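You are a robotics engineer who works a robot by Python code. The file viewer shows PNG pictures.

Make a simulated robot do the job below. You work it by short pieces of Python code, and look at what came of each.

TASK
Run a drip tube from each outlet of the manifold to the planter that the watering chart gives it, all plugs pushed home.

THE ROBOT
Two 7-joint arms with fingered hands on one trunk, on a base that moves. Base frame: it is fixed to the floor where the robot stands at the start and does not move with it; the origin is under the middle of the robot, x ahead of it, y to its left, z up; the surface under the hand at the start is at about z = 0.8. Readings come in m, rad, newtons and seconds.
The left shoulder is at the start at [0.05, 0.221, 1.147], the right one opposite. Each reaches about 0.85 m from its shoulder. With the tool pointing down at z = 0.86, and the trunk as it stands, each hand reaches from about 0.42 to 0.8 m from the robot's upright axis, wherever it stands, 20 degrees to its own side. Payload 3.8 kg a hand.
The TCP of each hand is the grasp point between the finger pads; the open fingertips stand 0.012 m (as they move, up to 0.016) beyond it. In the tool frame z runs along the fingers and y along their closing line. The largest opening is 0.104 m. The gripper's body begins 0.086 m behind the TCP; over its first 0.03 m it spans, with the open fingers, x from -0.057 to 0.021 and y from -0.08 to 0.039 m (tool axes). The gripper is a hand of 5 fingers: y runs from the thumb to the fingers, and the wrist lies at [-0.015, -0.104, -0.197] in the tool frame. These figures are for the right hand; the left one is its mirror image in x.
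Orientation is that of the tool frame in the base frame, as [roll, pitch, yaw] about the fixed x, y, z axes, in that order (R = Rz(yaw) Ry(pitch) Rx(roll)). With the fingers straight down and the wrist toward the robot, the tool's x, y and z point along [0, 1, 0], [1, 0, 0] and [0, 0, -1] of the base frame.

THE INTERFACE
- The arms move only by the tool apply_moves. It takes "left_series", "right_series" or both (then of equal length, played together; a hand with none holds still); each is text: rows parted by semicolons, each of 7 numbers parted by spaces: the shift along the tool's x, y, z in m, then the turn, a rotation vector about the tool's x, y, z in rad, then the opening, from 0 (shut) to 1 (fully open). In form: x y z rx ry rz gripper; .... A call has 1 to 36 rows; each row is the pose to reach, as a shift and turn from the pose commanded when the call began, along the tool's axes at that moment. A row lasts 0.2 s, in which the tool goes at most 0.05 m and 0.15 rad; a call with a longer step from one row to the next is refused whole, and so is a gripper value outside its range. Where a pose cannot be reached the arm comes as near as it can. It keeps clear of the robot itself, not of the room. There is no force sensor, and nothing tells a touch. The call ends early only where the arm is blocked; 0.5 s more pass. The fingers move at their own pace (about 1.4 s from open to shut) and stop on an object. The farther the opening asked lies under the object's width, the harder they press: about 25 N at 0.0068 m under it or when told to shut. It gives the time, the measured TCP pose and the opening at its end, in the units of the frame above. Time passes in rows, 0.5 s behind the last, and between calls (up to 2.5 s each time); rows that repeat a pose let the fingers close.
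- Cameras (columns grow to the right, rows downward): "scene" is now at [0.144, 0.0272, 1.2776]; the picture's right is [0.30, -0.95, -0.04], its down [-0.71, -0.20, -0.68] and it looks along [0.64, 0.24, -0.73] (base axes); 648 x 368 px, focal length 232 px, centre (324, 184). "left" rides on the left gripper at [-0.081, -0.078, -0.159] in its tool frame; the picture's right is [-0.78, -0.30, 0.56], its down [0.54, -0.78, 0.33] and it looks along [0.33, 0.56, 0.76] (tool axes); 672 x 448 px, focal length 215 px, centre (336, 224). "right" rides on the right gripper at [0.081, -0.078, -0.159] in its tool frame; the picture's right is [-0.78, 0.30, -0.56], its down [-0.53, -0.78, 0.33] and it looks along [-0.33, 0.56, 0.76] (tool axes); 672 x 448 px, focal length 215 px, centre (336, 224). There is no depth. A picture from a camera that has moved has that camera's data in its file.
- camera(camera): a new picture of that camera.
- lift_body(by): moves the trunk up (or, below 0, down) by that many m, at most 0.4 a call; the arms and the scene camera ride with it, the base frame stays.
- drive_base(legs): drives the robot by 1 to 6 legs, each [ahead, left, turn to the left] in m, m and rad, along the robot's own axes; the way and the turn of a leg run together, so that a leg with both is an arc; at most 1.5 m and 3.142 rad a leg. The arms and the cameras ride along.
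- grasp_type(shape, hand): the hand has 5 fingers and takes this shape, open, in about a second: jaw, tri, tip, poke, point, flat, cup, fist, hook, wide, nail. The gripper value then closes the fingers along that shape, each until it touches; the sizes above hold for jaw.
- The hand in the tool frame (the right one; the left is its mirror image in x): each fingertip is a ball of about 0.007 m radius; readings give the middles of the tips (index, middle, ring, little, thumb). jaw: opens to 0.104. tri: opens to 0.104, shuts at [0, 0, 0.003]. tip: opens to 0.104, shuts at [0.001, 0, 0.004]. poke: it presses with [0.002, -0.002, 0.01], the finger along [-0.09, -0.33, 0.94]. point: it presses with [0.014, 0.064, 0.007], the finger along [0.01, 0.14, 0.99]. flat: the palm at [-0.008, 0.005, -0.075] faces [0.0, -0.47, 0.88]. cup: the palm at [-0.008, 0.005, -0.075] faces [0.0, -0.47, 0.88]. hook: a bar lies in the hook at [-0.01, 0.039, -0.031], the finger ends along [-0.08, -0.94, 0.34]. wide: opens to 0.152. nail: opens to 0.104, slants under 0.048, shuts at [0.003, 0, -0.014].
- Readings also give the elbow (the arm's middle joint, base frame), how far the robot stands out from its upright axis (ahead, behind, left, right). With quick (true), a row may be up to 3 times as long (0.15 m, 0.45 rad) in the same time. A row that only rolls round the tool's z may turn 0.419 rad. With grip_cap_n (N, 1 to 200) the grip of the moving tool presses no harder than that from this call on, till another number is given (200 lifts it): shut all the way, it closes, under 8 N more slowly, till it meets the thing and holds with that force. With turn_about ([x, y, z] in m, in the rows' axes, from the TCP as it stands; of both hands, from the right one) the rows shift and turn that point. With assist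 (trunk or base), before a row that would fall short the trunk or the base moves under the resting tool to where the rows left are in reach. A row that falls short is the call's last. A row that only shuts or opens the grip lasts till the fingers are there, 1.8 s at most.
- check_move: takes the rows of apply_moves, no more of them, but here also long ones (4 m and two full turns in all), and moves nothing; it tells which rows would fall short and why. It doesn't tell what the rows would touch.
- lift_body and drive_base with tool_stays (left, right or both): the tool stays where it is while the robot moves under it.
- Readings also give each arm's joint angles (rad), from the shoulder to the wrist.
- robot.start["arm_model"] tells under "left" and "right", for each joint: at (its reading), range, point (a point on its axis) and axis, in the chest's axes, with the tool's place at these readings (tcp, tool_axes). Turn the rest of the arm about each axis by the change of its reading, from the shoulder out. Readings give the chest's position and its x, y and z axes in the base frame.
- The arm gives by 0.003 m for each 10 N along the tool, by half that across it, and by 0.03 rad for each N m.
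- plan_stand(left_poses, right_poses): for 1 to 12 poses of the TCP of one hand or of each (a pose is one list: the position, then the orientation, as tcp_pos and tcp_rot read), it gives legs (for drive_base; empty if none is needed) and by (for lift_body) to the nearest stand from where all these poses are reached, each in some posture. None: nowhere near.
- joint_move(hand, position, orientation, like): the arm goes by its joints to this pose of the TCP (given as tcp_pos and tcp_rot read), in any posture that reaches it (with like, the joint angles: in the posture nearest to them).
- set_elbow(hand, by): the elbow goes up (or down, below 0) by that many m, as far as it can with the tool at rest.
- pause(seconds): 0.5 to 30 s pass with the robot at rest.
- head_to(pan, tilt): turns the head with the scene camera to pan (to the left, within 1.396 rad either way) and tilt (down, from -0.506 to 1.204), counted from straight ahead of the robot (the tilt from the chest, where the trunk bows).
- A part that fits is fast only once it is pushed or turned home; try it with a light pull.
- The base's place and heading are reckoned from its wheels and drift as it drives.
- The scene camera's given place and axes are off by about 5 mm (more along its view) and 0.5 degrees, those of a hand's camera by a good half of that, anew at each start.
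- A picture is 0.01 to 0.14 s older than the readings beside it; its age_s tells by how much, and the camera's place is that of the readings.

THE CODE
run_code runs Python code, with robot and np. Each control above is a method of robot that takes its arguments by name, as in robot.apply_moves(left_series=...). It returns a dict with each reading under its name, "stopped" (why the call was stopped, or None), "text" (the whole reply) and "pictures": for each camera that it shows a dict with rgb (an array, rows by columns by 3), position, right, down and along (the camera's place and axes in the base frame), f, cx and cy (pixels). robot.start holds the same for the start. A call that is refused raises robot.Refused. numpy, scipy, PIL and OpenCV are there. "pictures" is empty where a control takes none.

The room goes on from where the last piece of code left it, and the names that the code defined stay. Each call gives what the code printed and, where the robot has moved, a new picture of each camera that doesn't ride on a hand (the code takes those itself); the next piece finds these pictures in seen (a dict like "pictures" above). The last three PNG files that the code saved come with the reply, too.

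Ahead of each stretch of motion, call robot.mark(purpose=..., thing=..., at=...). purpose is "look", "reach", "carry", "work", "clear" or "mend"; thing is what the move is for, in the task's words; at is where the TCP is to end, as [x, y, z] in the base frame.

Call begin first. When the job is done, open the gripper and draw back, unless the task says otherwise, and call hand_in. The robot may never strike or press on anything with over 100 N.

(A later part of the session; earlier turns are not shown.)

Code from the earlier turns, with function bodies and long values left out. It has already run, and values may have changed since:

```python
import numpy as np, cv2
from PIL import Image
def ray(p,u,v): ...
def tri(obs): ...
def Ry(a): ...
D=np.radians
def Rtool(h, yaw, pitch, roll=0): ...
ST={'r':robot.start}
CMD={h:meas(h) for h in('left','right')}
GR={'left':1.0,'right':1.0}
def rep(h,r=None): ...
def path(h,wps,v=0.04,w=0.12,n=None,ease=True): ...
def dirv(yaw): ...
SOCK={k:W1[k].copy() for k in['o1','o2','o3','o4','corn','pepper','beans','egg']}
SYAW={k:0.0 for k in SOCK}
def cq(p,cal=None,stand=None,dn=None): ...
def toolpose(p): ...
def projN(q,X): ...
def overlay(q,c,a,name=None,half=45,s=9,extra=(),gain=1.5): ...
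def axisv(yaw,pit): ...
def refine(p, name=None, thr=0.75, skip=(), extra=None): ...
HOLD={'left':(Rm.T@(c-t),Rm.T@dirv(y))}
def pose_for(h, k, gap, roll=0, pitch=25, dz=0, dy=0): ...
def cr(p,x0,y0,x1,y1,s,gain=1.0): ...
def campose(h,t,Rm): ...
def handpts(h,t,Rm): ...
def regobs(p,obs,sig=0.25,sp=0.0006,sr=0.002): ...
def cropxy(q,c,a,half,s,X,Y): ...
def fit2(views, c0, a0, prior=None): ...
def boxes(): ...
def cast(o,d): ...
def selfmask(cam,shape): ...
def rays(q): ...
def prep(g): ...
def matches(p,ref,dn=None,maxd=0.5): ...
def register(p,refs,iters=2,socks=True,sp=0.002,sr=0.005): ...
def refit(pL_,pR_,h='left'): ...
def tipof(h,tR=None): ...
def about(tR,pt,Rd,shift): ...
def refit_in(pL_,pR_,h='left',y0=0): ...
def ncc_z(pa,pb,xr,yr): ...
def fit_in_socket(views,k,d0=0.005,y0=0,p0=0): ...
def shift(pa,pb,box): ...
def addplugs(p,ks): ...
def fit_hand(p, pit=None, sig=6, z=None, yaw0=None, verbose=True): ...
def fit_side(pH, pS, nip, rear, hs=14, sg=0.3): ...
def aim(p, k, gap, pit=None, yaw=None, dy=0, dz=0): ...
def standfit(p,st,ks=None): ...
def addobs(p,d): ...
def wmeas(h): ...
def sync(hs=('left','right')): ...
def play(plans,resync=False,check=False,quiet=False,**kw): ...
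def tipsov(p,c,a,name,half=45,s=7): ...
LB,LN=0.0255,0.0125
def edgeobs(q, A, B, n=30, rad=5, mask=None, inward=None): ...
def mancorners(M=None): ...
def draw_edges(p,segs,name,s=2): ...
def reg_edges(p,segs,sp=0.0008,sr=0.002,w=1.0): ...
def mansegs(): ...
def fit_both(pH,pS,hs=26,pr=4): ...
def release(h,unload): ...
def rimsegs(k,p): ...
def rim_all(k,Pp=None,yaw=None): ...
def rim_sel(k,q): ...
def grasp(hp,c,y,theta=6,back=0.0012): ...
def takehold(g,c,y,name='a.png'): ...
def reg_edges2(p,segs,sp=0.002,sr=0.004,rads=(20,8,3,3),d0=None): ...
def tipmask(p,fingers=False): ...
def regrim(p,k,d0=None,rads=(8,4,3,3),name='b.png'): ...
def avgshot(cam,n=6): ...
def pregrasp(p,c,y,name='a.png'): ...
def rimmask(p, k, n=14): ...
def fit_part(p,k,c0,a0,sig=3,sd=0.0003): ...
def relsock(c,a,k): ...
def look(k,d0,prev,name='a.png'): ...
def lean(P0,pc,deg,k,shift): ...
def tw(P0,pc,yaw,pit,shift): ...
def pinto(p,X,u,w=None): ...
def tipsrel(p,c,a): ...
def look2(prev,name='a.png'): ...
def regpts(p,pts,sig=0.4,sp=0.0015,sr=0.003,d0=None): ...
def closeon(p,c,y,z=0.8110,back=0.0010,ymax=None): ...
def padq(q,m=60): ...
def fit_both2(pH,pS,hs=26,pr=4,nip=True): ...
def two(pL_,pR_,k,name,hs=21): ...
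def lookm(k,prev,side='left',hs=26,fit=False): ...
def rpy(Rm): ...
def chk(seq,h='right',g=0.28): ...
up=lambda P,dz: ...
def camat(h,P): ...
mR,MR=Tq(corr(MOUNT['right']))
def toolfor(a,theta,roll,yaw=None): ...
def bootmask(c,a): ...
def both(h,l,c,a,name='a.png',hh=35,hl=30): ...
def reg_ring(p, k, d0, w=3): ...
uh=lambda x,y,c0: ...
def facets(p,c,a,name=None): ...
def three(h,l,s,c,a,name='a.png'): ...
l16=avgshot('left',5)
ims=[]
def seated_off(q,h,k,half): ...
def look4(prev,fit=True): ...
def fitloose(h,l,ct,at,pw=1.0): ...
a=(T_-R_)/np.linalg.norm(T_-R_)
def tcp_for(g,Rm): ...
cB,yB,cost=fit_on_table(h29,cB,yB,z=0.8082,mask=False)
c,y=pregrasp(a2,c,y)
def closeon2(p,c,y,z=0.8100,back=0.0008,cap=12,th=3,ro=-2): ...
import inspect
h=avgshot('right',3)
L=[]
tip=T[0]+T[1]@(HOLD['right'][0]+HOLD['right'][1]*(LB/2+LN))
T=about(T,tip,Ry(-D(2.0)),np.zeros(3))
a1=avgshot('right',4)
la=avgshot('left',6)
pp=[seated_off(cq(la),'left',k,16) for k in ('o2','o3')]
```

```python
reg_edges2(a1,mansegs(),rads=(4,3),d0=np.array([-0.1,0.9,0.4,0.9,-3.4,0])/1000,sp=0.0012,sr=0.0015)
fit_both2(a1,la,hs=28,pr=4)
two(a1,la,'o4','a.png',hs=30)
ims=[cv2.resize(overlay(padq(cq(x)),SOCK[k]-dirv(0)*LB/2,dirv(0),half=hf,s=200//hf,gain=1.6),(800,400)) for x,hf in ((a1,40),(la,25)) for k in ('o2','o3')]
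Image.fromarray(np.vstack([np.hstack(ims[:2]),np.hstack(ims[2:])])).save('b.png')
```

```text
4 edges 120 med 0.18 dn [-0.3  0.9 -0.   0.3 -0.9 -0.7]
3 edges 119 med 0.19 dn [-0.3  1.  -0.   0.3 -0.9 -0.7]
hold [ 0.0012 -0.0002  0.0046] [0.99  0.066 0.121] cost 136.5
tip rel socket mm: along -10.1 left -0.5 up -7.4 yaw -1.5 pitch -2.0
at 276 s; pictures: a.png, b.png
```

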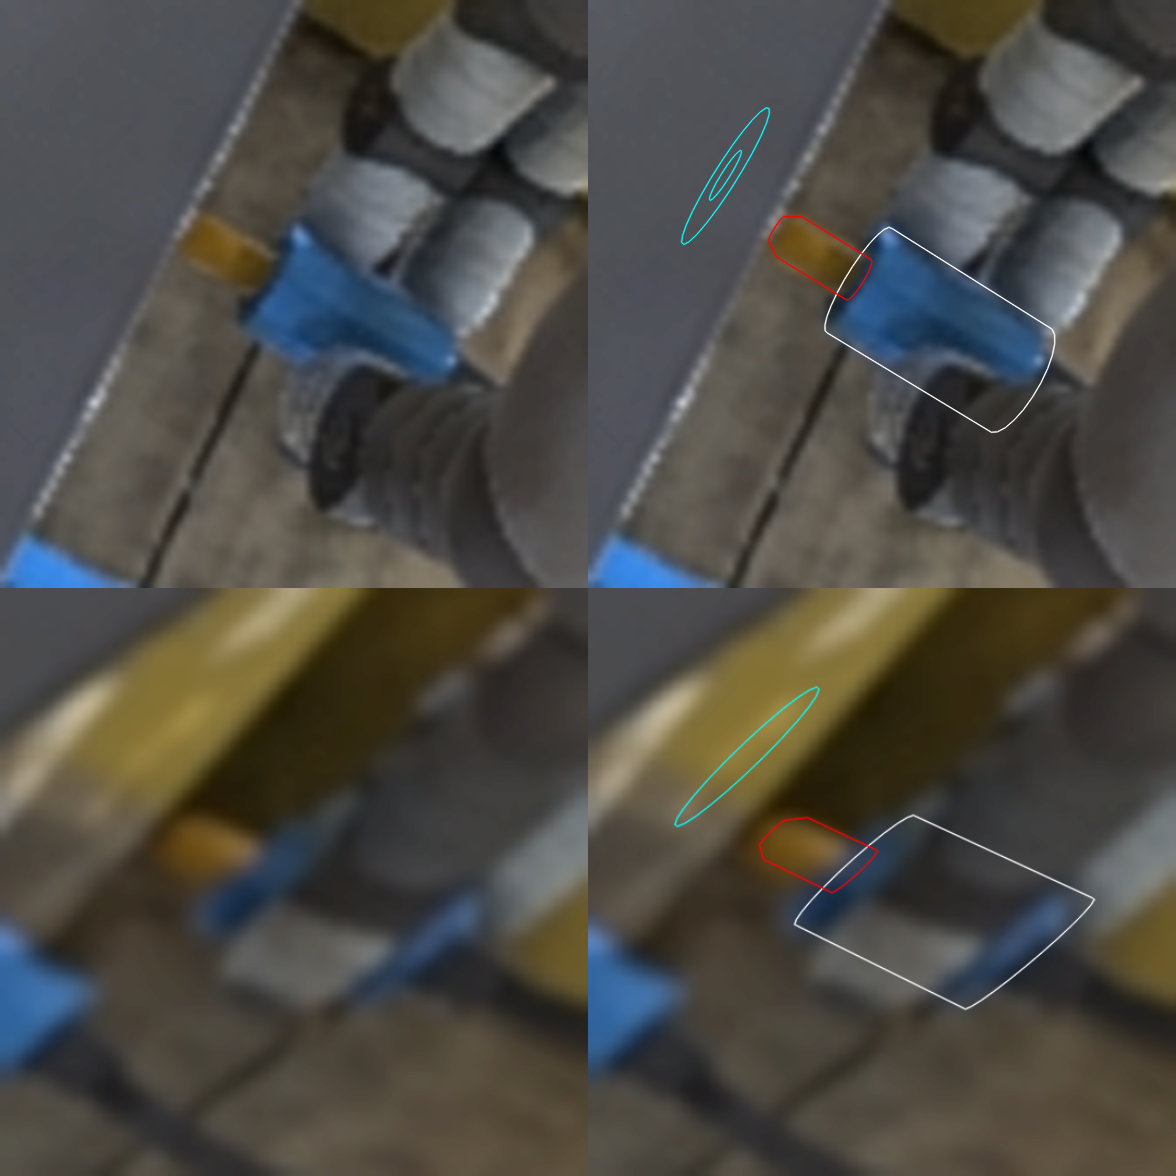

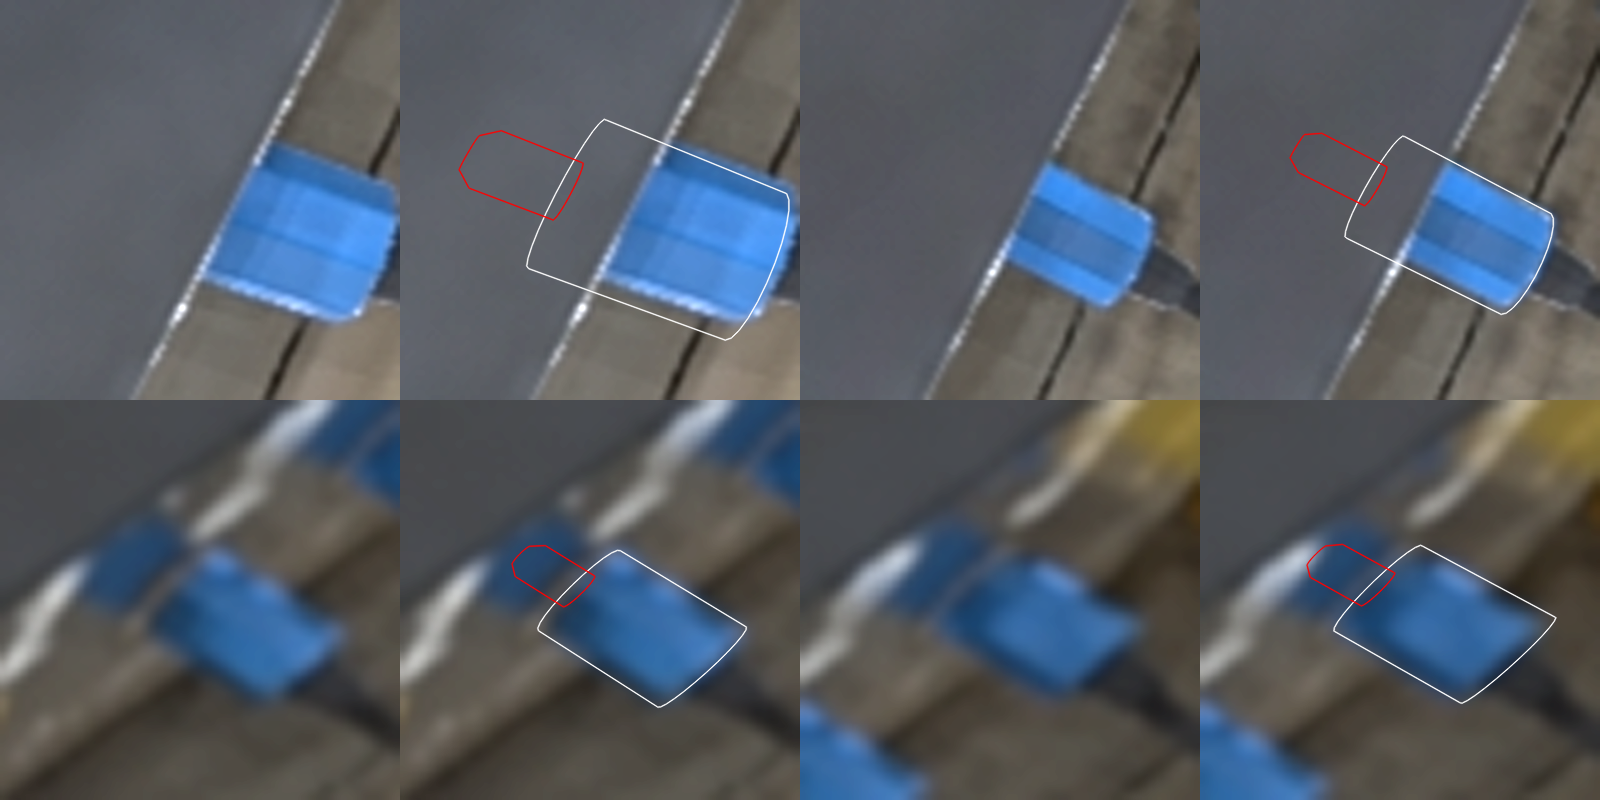

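```python
def lookm2(k,prev,lprev=None,fit=True,pr=3,hs=28):
    p=avgshot('right',2);p=avgshot('right',4);reg_edges2(p,mansegs(),rads=(6,4,3),d0=prev['dn'].copy(),sp=0.0012,sr=0.0015)
    l=avgshot('left',6);l['dn']=(lprev or la)['dn'].copy()
    if fit:fit_both2(p,l,hs=hs,pr=pr)
    two(p,l,k,'a.png',hs=30);Image.fromarray(np.hstack([cr(a,295,228,360,288,10,1.7) for a in (prev,p)])).save('c.png')
    print('tcp',toolpose(p)[0].round(4),'cmd',CMD['right'][0].round(4),'gap',p['st']['right_finger_gap'],p['st']['right_fingertips'][:2],p['st']['right_fingertips'][4]);return p,l
CMD['right']=toolpose(a1)
T=aim(a1,'o4',0.003,0,0);print(T[0],np.degrees(np.arcsin(T[1][2,0])))
mid=(CMD['right'][0]+(T[0]-CMD['right'][0])*[0.3,0.8,0.8],T[1],0.0)
play({'right':[mid,(T[0],T[1],0.0)]},check=True)
a2,la2=lookm2('o4',a1)
```

```text
[0.74810078 0.22621599 0.85960076] 7.1996284106620845
right 2 rows; err mm [ 0.1  1.2 -0.7] deg [ 0.51  0.53 -0.03]
right t 279.1 stopped None pos [0.7512 0.2326 0.8589] gap 0.0112 elbow [0.4486, 0.1504, 1.1793] q [1.894, 0.328, -2.187, 1.124, -1.676, 1.447, -0.787]
   tips [[0.0089, 0.0126, 0.0041], [-0.0086, 0.0122, 0.003], [-0.0249, -0.0037, -0.0655], [-0.038, -0.0056, -0.0699], [0.0013, -0.0105, 0.0023]] chest [0.1248, 0.4429, 1.151] base [0.1127, 0.4407, 0.006]
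6 edges 118 med 0.18 dn [ 1.   1.4  0.6  0.  -0.1 -0.3]
4 edges 121 med 0.15 dn [ 1.   1.4  0.7  0.1 -0.2 -0.4]
3 edges 118 med 0.14 dn [ 1.   1.3  0.8  0.1 -0.2 -0.2]
hold [ 0.0015 -0.0004  0.0052] [0.989 0.053 0.137] cost 232.3
tip rel socket mm: along -2.2 left 1.8 up -1.2 yaw 0.8 pitch -1.2
tcp [0.7486 0.2273 0.8594] cmd [0.7481 0.2262 0.8596] gap 0.0112 [[0.0089, 0.0126, 0.0041], [-0.0086, 0.0122, 0.003]] [0.0013, -0.0105, 0.0023]
at 280 s; pictures: scene, a.png, c.png
```

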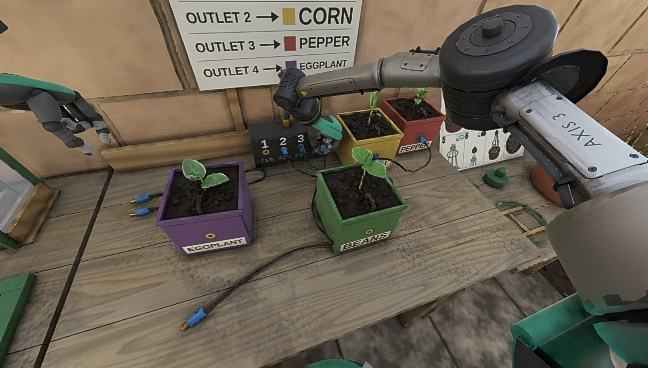

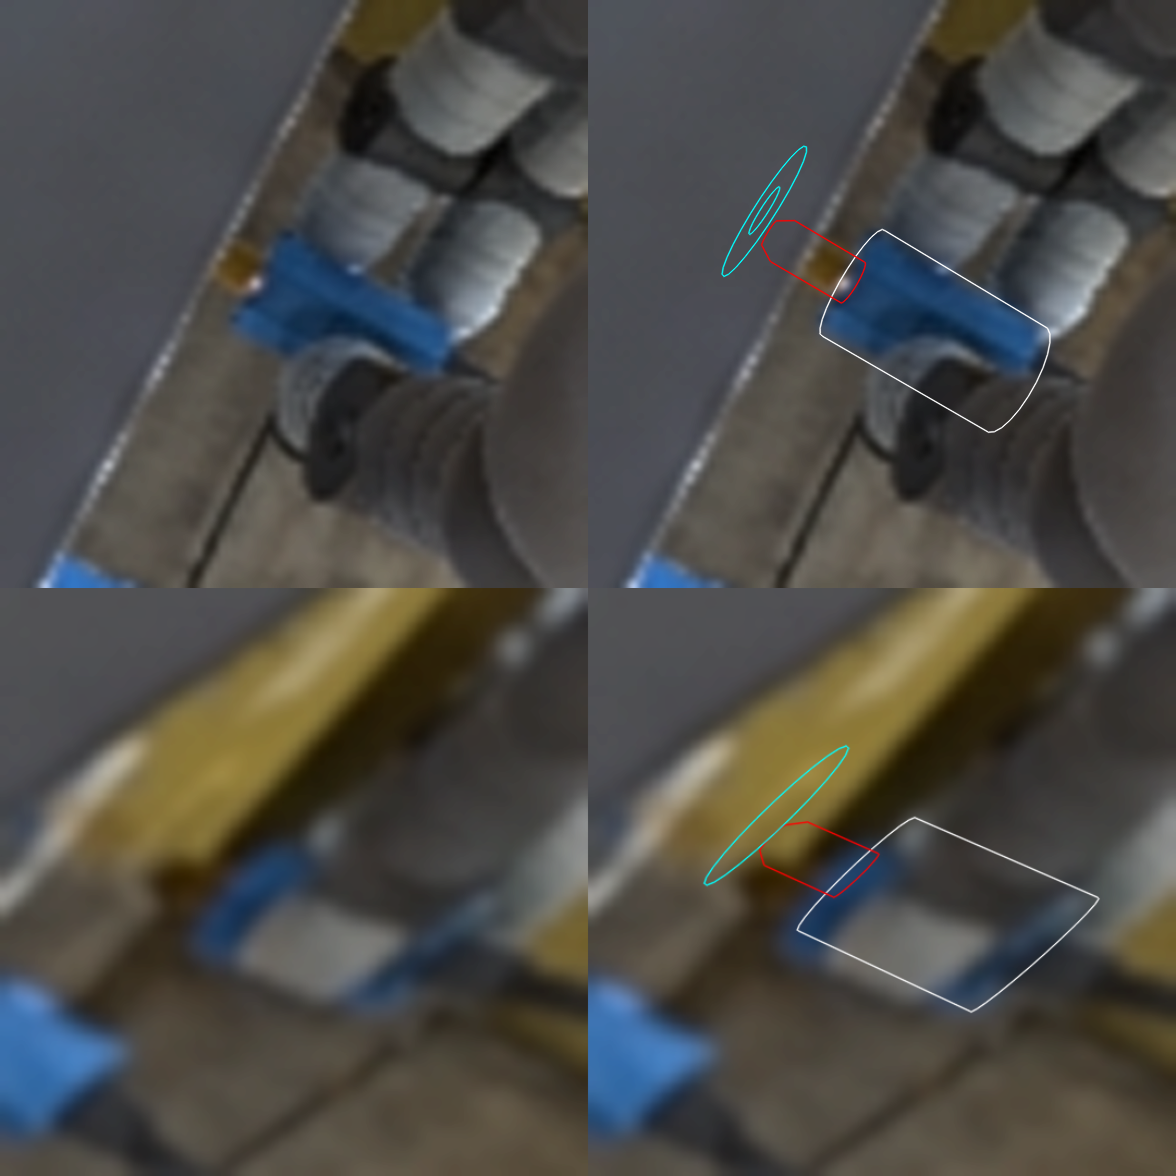

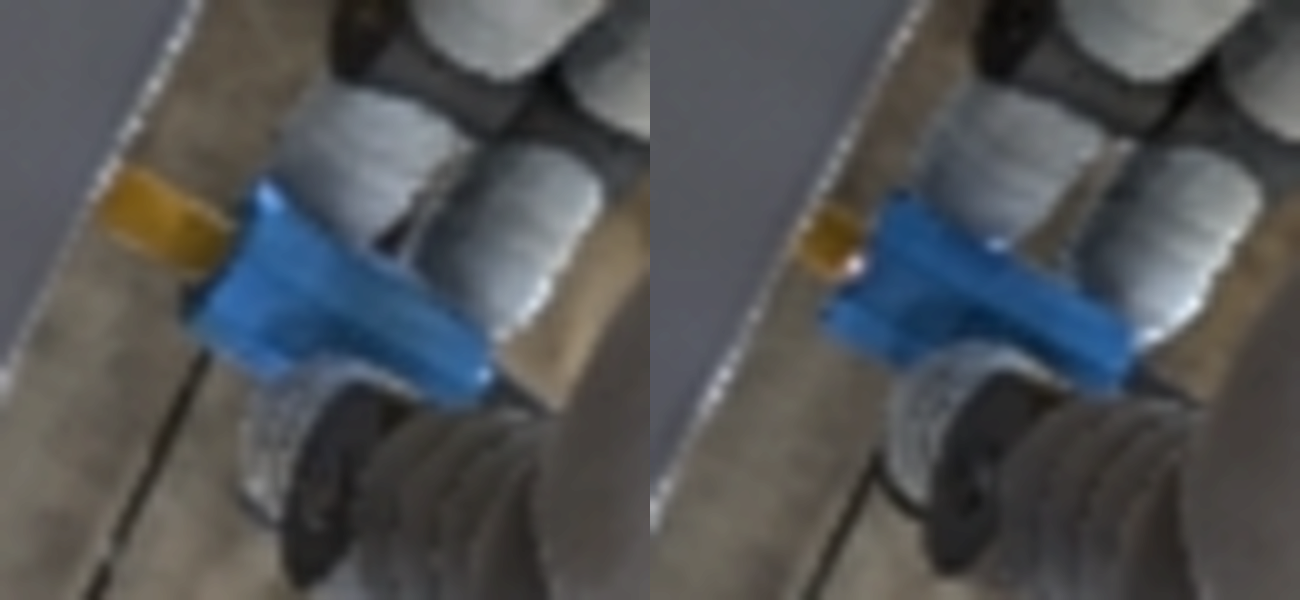

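```python
a2b=avgshot('right',6);a2b['dn']=a2['dn'].copy();lb=avgshot('left',16);lb['dn']=la['dn'].copy();sb=avgshot('scene',10)
print(a2b['st']['t'],a2b['st']['right_finger_gap'],a2b['st']['right_fingertips'],a2b['st']['right_tcp_pos'])
def rect(p,X,e1,e2,hx=0.035,hy=0.022,res=0.00008,gain=2.0,gam=0.7,sharp=0):
    q=cq(p);U,V=np.meshgrid(np.arange(-hx,hx,res),np.arange(hy,-hy,-res));P=X+U[...,None]*e1+V[...,None]*e2
    uv=projN(q,P.reshape(-1,3)).reshape(U.shape+(2,))-0.5;src=q['rgb'].astype('f4')
    if sharp:src=src+sharp*(src-cv2.GaussianBlur(src,(0,0),1.0))
    im=cv2.remap(src,uv[...,0].astype('f4'),uv[...,1].astype('f4'),cv2.INTER_LANCZOS4)
    im=(np.clip(im/255*gain,0,1)**gam*255).astype('u1').copy()
    for m in np.arange(-30,31,5):
        x=int((m/1000+hx)/res);cv2.line(im,(x,0),(x,8 if m else 20),(255,255,0),1)
        y=int((hy-m/1000)/res);cv2.line(im,(0,y),(8 if m else 20,y),(255,255,0),1)
    y=int(hy/res);im[y,::6]=(255,0,0);x=int(hx/res);im[::6,x]=(255,0,0)
    return im
def axview(p,k,back=0.02,**kw):
    a=dirv(SYAW[k]);X=SOCK[k]-a*back;v=X-cq(p)['position'];e2=np.cross(a,v);e2/=np.linalg.norm(e2)
    if e2[2]<0:e2=-e2
    print(p['cam'],'perp',e2.round(3));return rect(p,X,a,e2,**kw)
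Image.fromarray(np.vstack([np.hstack([axview(la,'o4',sharp=1.2),axview(lb,'o4',sharp=1.2)]),np.hstack([axview(lb,'o3',sharp=1.2),axview(a2b,'o4',gain=1.5)])])).save('a.png')
Image.fromarray(np.hstack([axview(sb,'o4',gain=1.5),axview(sb,'o3',gain=1.5)])).save('b.png')
```

```text
279.1 0.0112 [[0.0089, 0.0126, 0.0041], [-0.0086, 0.0122, 0.003], [-0.0249, -0.0037, -0.0655], [-0.038, -0.0056, -0.0699], [0.0013, -0.0105, 0.0023]] [0.7512, 0.2326, 0.8589]
left perp [-0.    -0.587  0.809]
left perp [-0.    -0.587  0.809]
left perp [-0.    -0.634  0.773]
right perp [-0.    -0.924  0.382]
scene perp [-0.    -0.917  0.399]
scene perp [-0.    -0.954  0.301]
at 282 s; pictures: a.png, b.png
```

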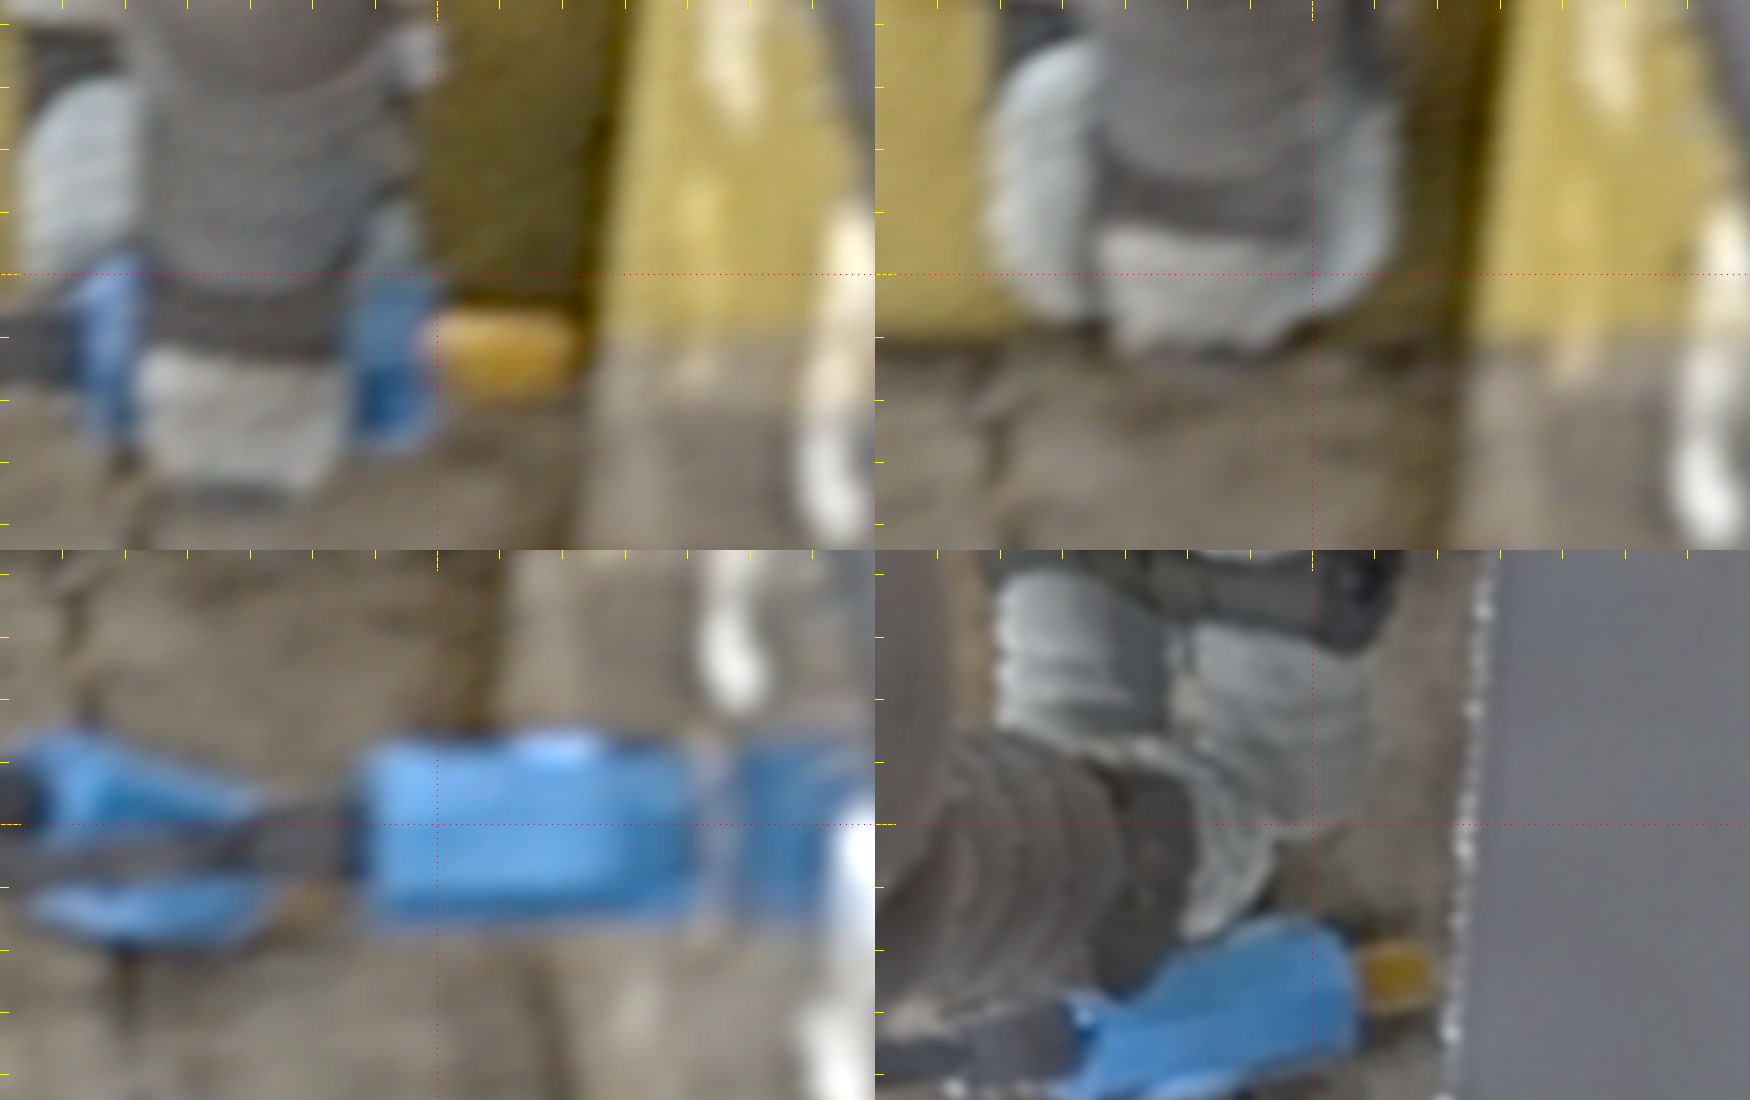

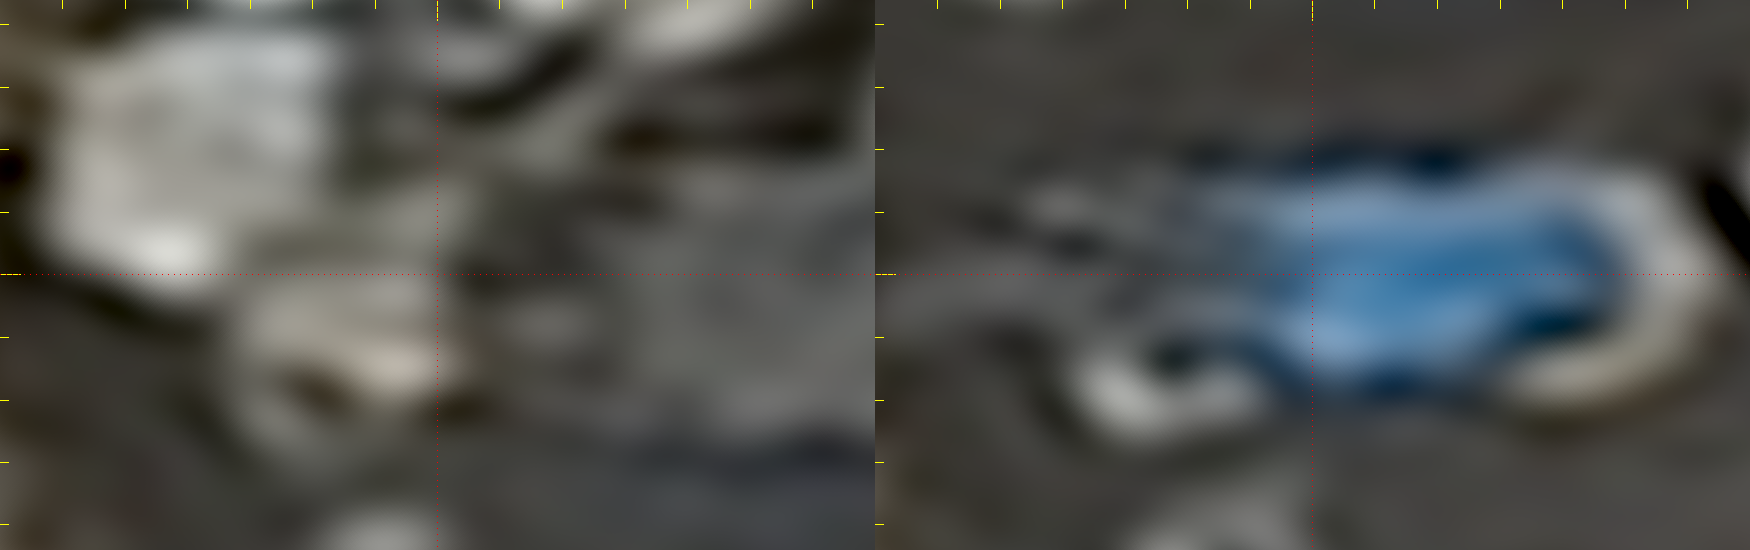

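```python
Image.fromarray(cr(a2b,200,160,480,400,5,1.3)).save('a.png')
Image.fromarray(cr(lb,480,0,672,170,7,1.4)).save('b.png')
Image.fromarray(cr(sb,170,100,430,340,5,1.3)).save('c.png')
```

```text
at 282 s; pictures: a.png, b.png, c.png
```

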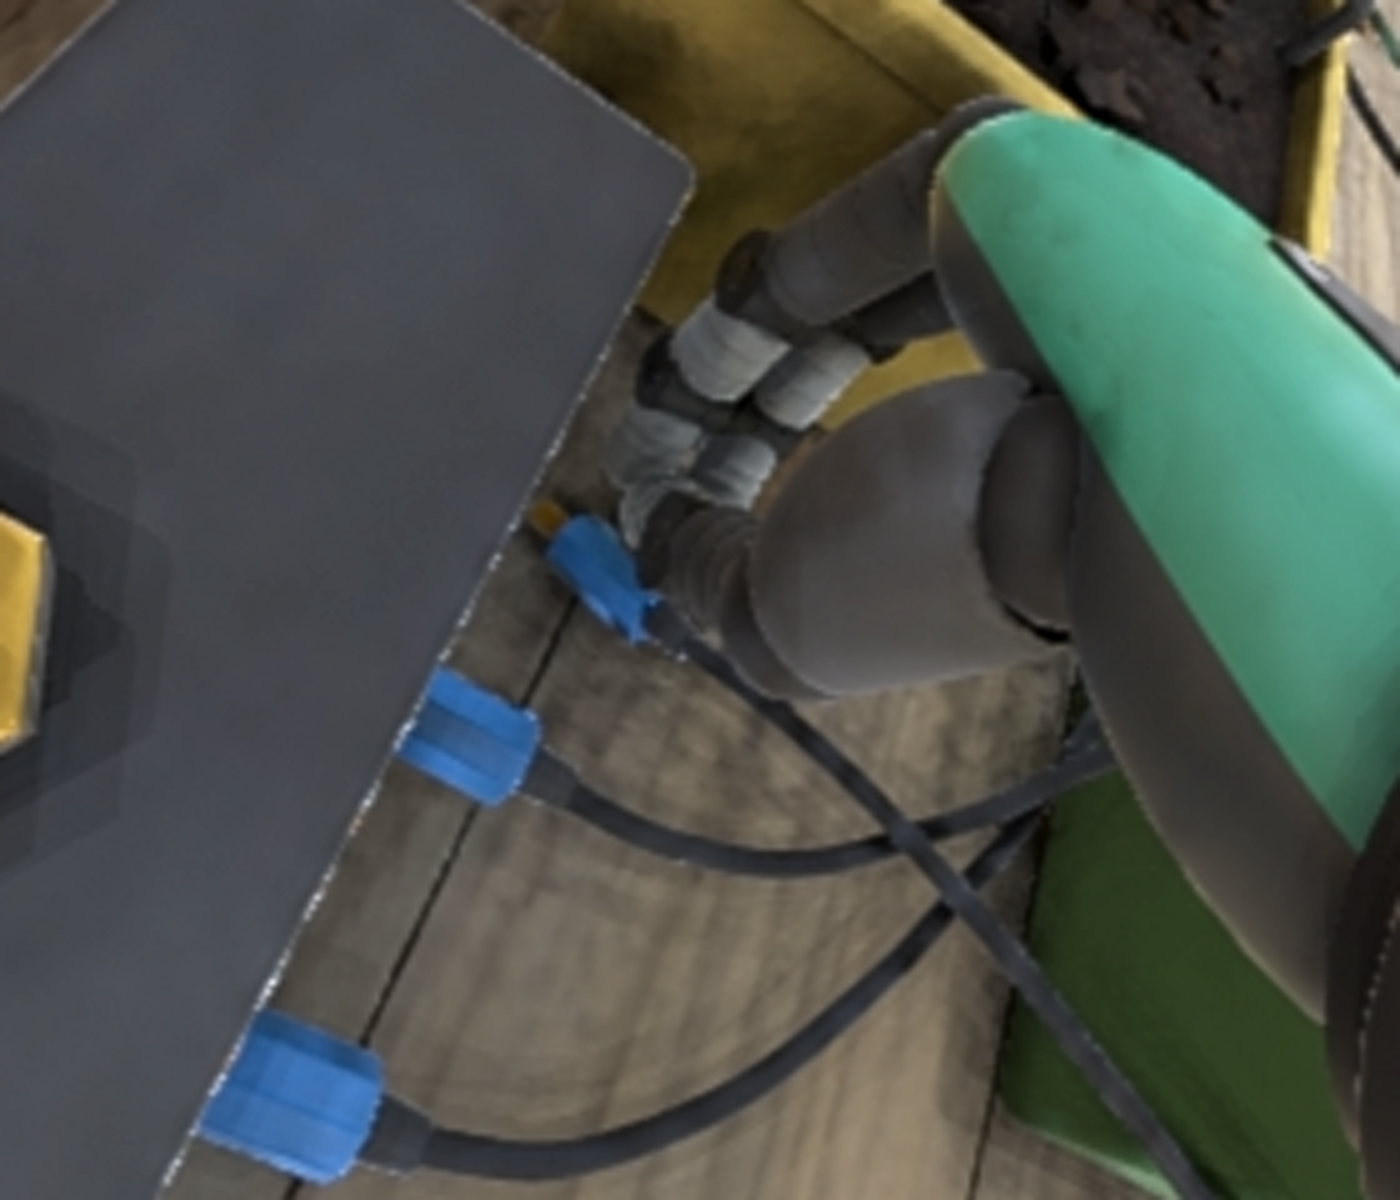

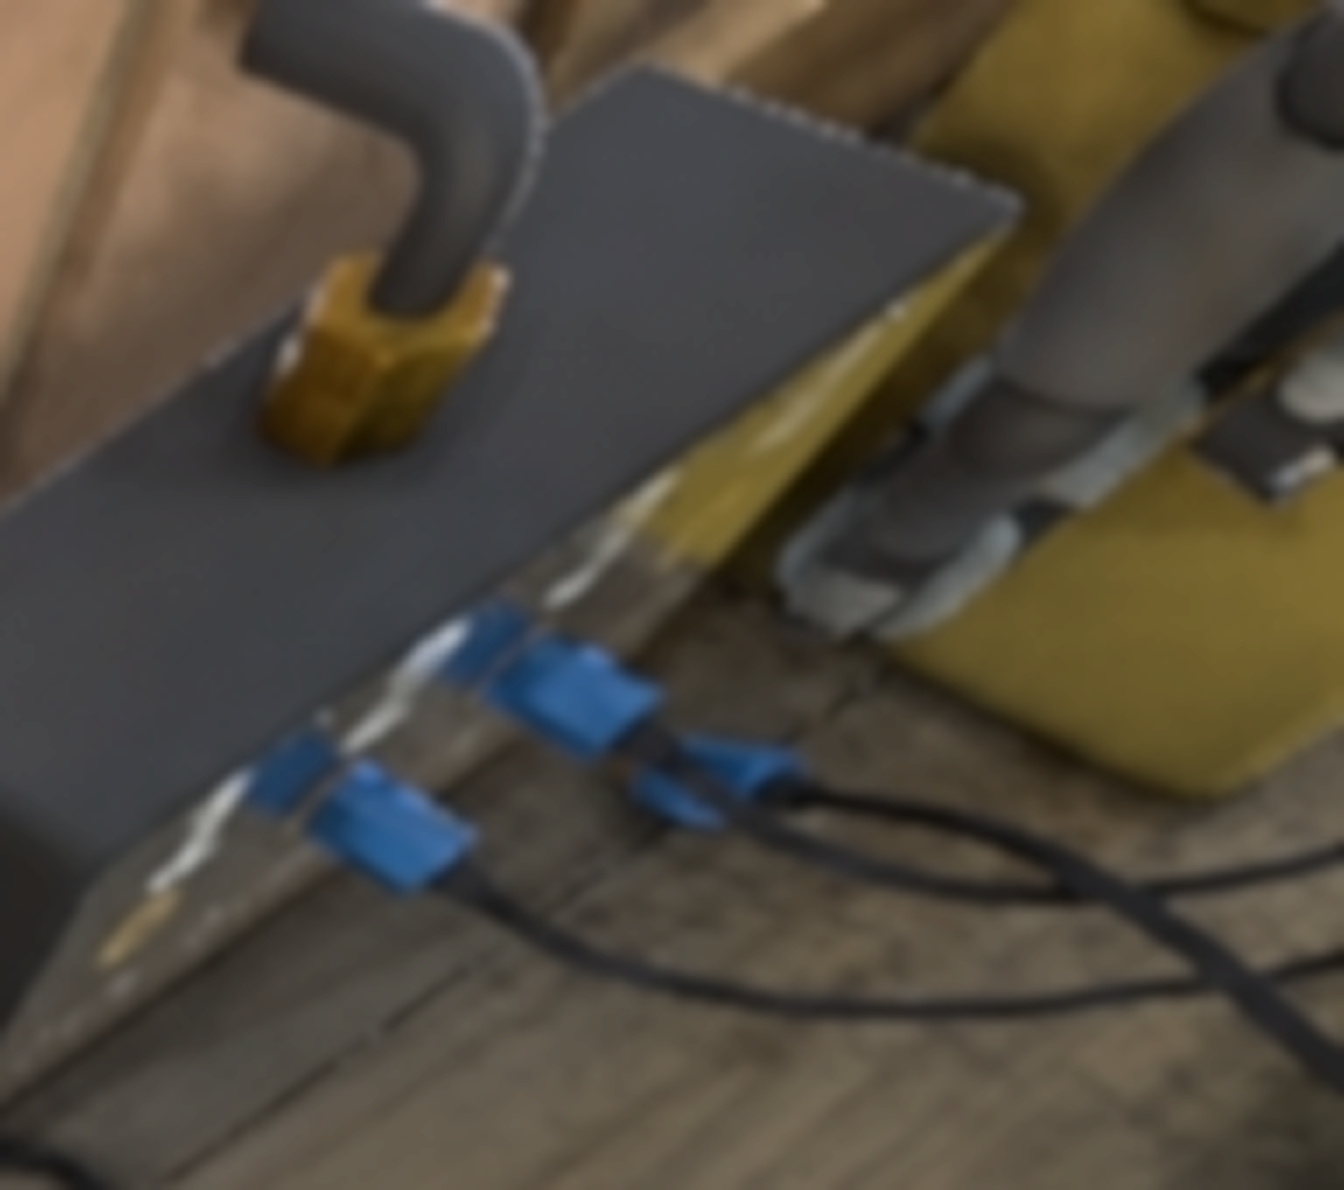

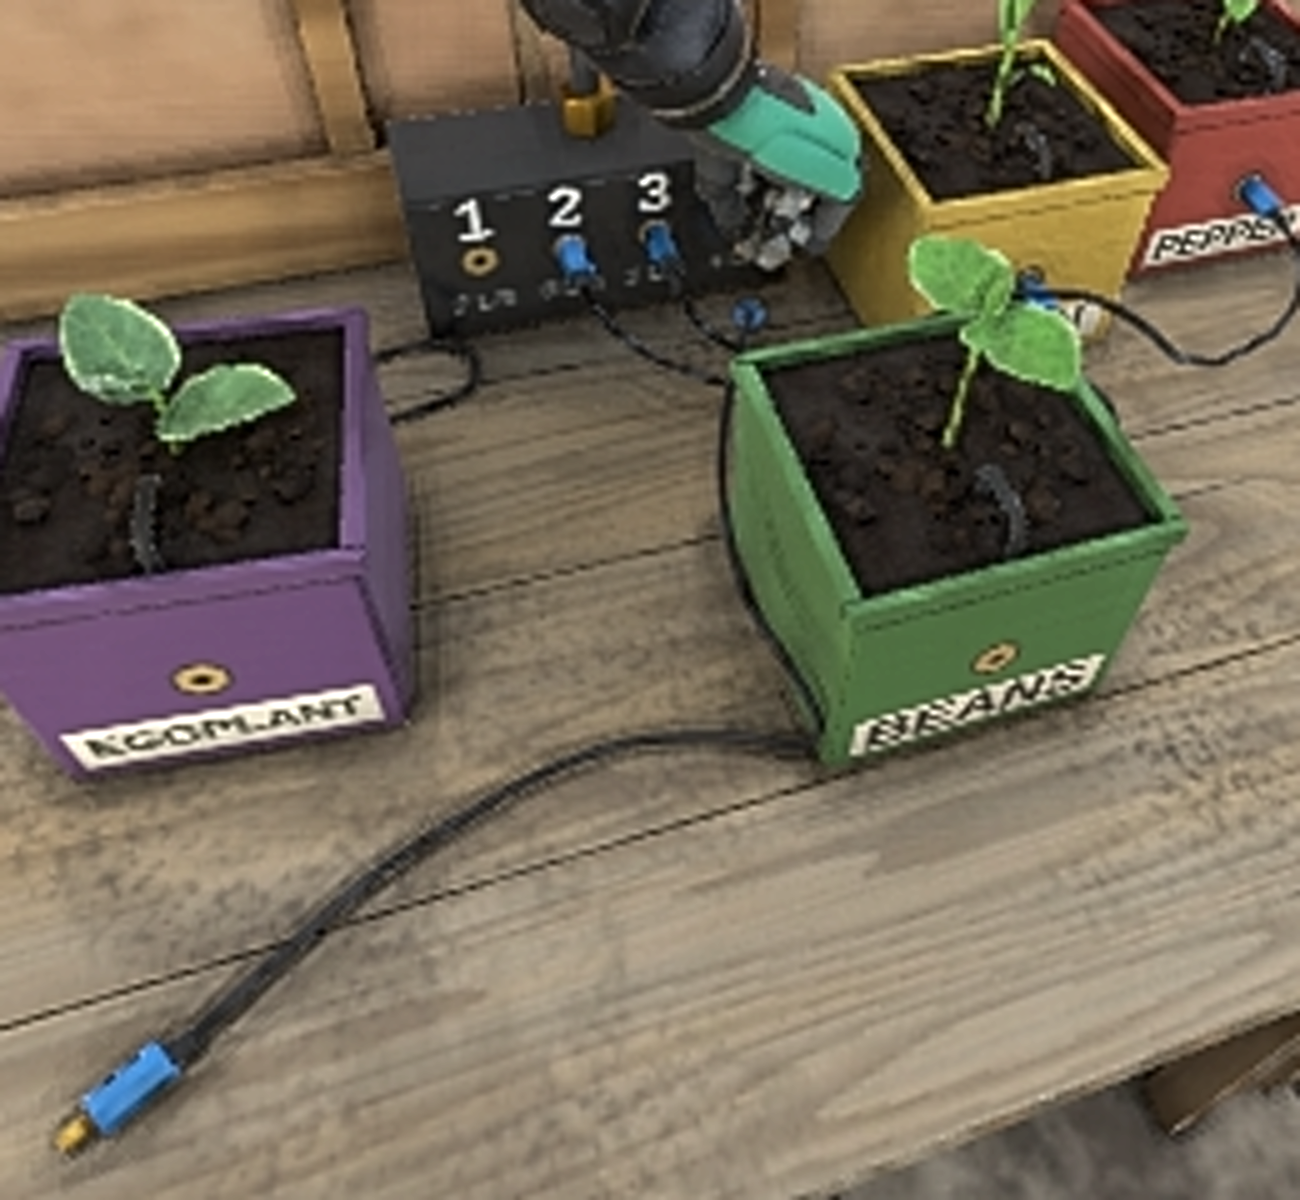

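```python
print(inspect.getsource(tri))
qa,ql=cq(a2b),cq(lb);refine(sb);qs=cq(sb)
A=lambda x,y:(200+x/5,160+y/5);B=lambda x,y:(480+x/7,y/7);C=lambda x,y:(170+x/5,100+y/5)
def tri2(obs):
    M=np.zeros((3,3));b=np.zeros(3);ds=[]
    for q,uv in obs:
        d=ray(q,*uv);d=d/np.linalg.norm(d);P=np.eye(3)-np.outer(d,d);M+=P;b+=P@q['position'];ds.append((P,q['position']))
    X=np.linalg.solve(M,b);return X.round(4),[round(np.linalg.norm(P@(X-c))*1000,1) for P,c in ds]
print('body',tri2([(qa,A(600,575)),(ql,B(715,780)),(qs,C(750,316))]))
print('nip',tri2([(qa,A(545,518)),(ql,B(620,775))]))
print('boot',tri2([(qa,A(665,630)),(ql,B(815,793))]))
c,a,cost=fit2([(qa,'right',tipmask(a2b),34,True),(padq(ql),'left',[(SOCK['o3']-dirv(0)*s,0.011) for s in (0.005,0.012,0.02)]+[(SOCK['o3']-np.array([s,0,0.002]),0.004) for s in (0.03,0.035,0.04,0.045,0.05)],20,False),(qs,'scene',[],8,False)],np.array([0.745,0.228,0.82]),axisv(-12,-30))
print(c,np.degrees(np.arctan2(a[1],a[0])),np.degrees(np.arcsin(a[2])),cost,'tip',c+a*(LB/2+LN))
three(a2b,lb,sb,c,a)
```

```text
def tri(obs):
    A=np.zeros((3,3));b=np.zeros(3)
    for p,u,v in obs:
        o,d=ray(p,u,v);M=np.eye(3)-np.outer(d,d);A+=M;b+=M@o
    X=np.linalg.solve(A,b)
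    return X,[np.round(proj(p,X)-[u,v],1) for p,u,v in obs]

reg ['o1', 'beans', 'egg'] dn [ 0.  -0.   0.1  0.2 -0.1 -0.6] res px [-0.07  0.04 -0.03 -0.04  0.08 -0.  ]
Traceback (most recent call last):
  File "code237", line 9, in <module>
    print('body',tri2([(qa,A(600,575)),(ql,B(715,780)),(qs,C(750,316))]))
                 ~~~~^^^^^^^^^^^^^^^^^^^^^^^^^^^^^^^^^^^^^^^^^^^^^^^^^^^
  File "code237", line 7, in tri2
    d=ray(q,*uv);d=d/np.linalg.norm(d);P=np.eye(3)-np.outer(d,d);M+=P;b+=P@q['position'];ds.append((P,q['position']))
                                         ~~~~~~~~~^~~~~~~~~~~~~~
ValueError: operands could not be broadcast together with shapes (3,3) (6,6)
at 282 s; pictures: none, as the robot has not moved
```

```python
print('body',tri([(qa,*A(600,575)),(ql,*B(715,780)),(qs,*C(750,316))]))
print('nip',tri([(qa,*A(545,518)),(ql,*B(620,775))]))
print('boot',tri([(qa,*A(665,630)),(ql,*B(815,793))]))
print('cross (if touching)',tri([(qa,*A(905,835)),(ql,*B(1100,888))]))
c,a,cost=fit2([(qa,'right',tipmask(a2b),34,True),(padq(ql),'left',[(SOCK['o3']-dirv(0)*s,0.011) for s in (0.005,0.012,0.02)]+[(SOCK['o3']-np.array([s,0,0.002]),0.004) for s in (0.03,0.035,0.04,0.045,0.05)],20,False)],np.array([0.745,0.228,0.82]),axisv(-12,-30))
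print(c,np.degrees(np.arctan2(a[1],a[0])),np.degrees(np.arcsin(a[2])),cost,'tip',c+a*(LB/2+LN))
three(a2b,lb,sb,c,a)
```

```text
body (array([0.7400862 , 0.22962328, 0.81359992]), [array([ 0.5, -0.3]), array([-0.6,  0.6]), array([-0. , -0.2])])
nip (array([0.75557907, 0.22208514, 0.80049751]), [array([-1.5,  0. ]), array([ 1.4, -0.1])])
boot (array([0.72477104, 0.23599437, 0.82601215]), [array([ 1.9, -0.1]), array([-1.9,  0.2])])
cross (if touching) (array([0.67547681, 0.25449254, 0.8508324 ]), [array([ 0.7, -0.1]), array([-0.8,  0.2])])
[0.73963919 0.22986499 0.81540406] -32.20426940228862 -38.19067408567206 145.47731978756036 tip [0.75643147 0.21928858 0.79979248]
in tool [-0.014  -0.0001  0.0427] [0.561 0.504 0.656]
at 282 s; pictures: a.png
```

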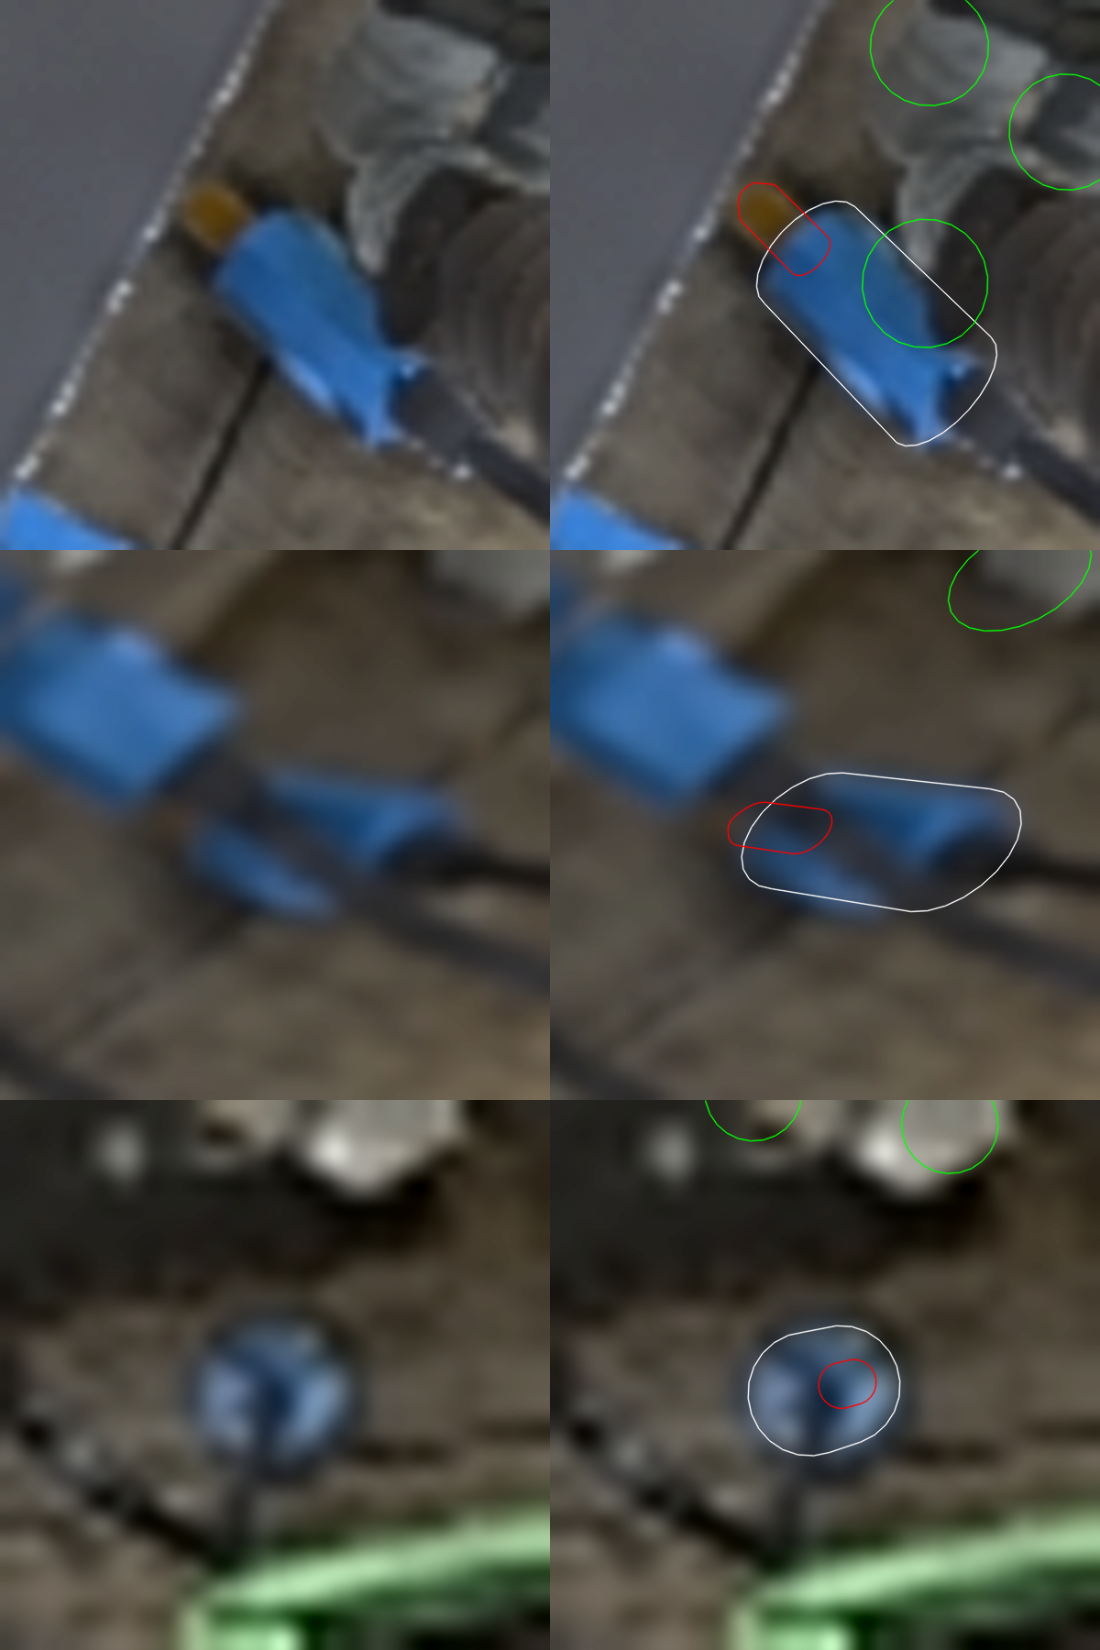

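```python
import linecache,re
ks=sorted([k for k in linecache.cache if re.match(r'code\d+$',k)],key=lambda k:int(k[4:]))
print(len(ks))
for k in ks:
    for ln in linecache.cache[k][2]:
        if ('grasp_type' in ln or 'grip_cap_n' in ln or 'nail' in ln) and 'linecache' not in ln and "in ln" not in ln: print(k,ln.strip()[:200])
```

```text
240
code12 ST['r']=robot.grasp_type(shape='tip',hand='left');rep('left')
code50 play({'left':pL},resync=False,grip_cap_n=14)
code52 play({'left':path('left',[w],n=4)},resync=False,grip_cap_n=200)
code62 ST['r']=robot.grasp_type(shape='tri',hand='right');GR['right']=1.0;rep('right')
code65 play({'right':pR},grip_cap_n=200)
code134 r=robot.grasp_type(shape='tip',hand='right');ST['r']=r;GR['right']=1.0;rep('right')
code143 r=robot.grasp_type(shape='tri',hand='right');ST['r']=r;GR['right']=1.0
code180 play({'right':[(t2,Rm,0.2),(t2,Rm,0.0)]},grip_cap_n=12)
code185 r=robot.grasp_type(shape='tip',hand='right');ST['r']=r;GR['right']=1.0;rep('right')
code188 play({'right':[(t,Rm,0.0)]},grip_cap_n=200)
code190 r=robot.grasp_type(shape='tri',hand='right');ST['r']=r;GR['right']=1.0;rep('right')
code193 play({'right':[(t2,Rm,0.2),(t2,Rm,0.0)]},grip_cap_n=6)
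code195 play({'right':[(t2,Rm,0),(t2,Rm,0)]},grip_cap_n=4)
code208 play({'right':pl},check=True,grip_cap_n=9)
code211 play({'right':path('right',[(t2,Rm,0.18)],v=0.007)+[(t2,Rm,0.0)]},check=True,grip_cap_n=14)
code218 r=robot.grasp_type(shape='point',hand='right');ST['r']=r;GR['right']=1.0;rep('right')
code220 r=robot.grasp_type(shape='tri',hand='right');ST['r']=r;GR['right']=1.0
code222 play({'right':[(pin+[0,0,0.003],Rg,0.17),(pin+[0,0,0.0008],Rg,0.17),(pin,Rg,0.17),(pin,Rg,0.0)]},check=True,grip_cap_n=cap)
at 282 s; pictures: none, as the robot has not moved
```

```python
cA,aA=c.copy(),a.copy()
CMD['right']=toolpose(a2b)
Rg=Rtool('right',-12,4,0);t1=np.array([0.728,0.258,0.895])
robot.mark(purpose='mend',thing='drip tube plug that slipped before outlet 4',at=[0.74,0.23,0.805])
play({'right':path('right',[(CMD['right'][0]+[-0.008,0.005,0.02],CMD['right'][1],0.1),(t1,Rg,0.3)],v=0.025)},check=True,quiet=True)
r=robot.grasp_type(shape='nail',hand='right');ST['r']=r;GR['right']=1.0;rep('right')
play({'right':[(t1,Rg,0.26)]})
n_=avgshot('right',2);n_=avgshot('right',4);ln_=avgshot('left',8);ln_['dn']=la['dn'].copy()
Image.fromarray(cr(n_,260,160,440,330,7,1.3)).save('a.png');Image.fromarray(cr(ln_,540,0,672,130,9,1.4)).save('b.png')
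```

```text
right 6 rows; err mm [0.3 0.3 1.9] deg [ 0.09 -0.03  0.01]
right t 284.2 stopped None pos [0.7312 0.2631 0.8969] gap 0.0936 elbow [0.4571, 0.2021, 1.1798] q [1.887, 0.164, -2.143, 0.935, -1.546, 1.723, -0.651]
   tips [[0.0002, 0.0575, 0.002], [-0.009, -0.0041, -0.0451], [-0.0248, -0.0074, -0.0542], [-0.0359, -0.0095, -0.0615], [0.0005, -0.0596, 0.0024]] chest [0.1247, 0.4429, 1.151] base [0.1126, 0.4406, 0.006]
right 1 rows; err mm [ 0.2 -0.1  1.8] deg [0.1  0.03 0.36]
right t 286.2 stopped None pos [0.7312 0.2631 0.8968] gap 0.0271 elbow [0.4571, 0.2021, 1.1798] q [1.887, 0.164, -2.143, 0.935, -1.546, 1.723, -0.651]
   tips [[0.0012, 0.0205, -0.014], [-0.0098, -0.0037, -0.0473], [-0.0248, -0.0074, -0.0542], [-0.0367, -0.0086, -0.0621], [0.0013, -0.0208, -0.0149]] chest [0.1247, 0.4429, 1.151] base [0.1126, 0.4406, 0.006]
at 286 s; pictures: scene, a.png, b.png
```

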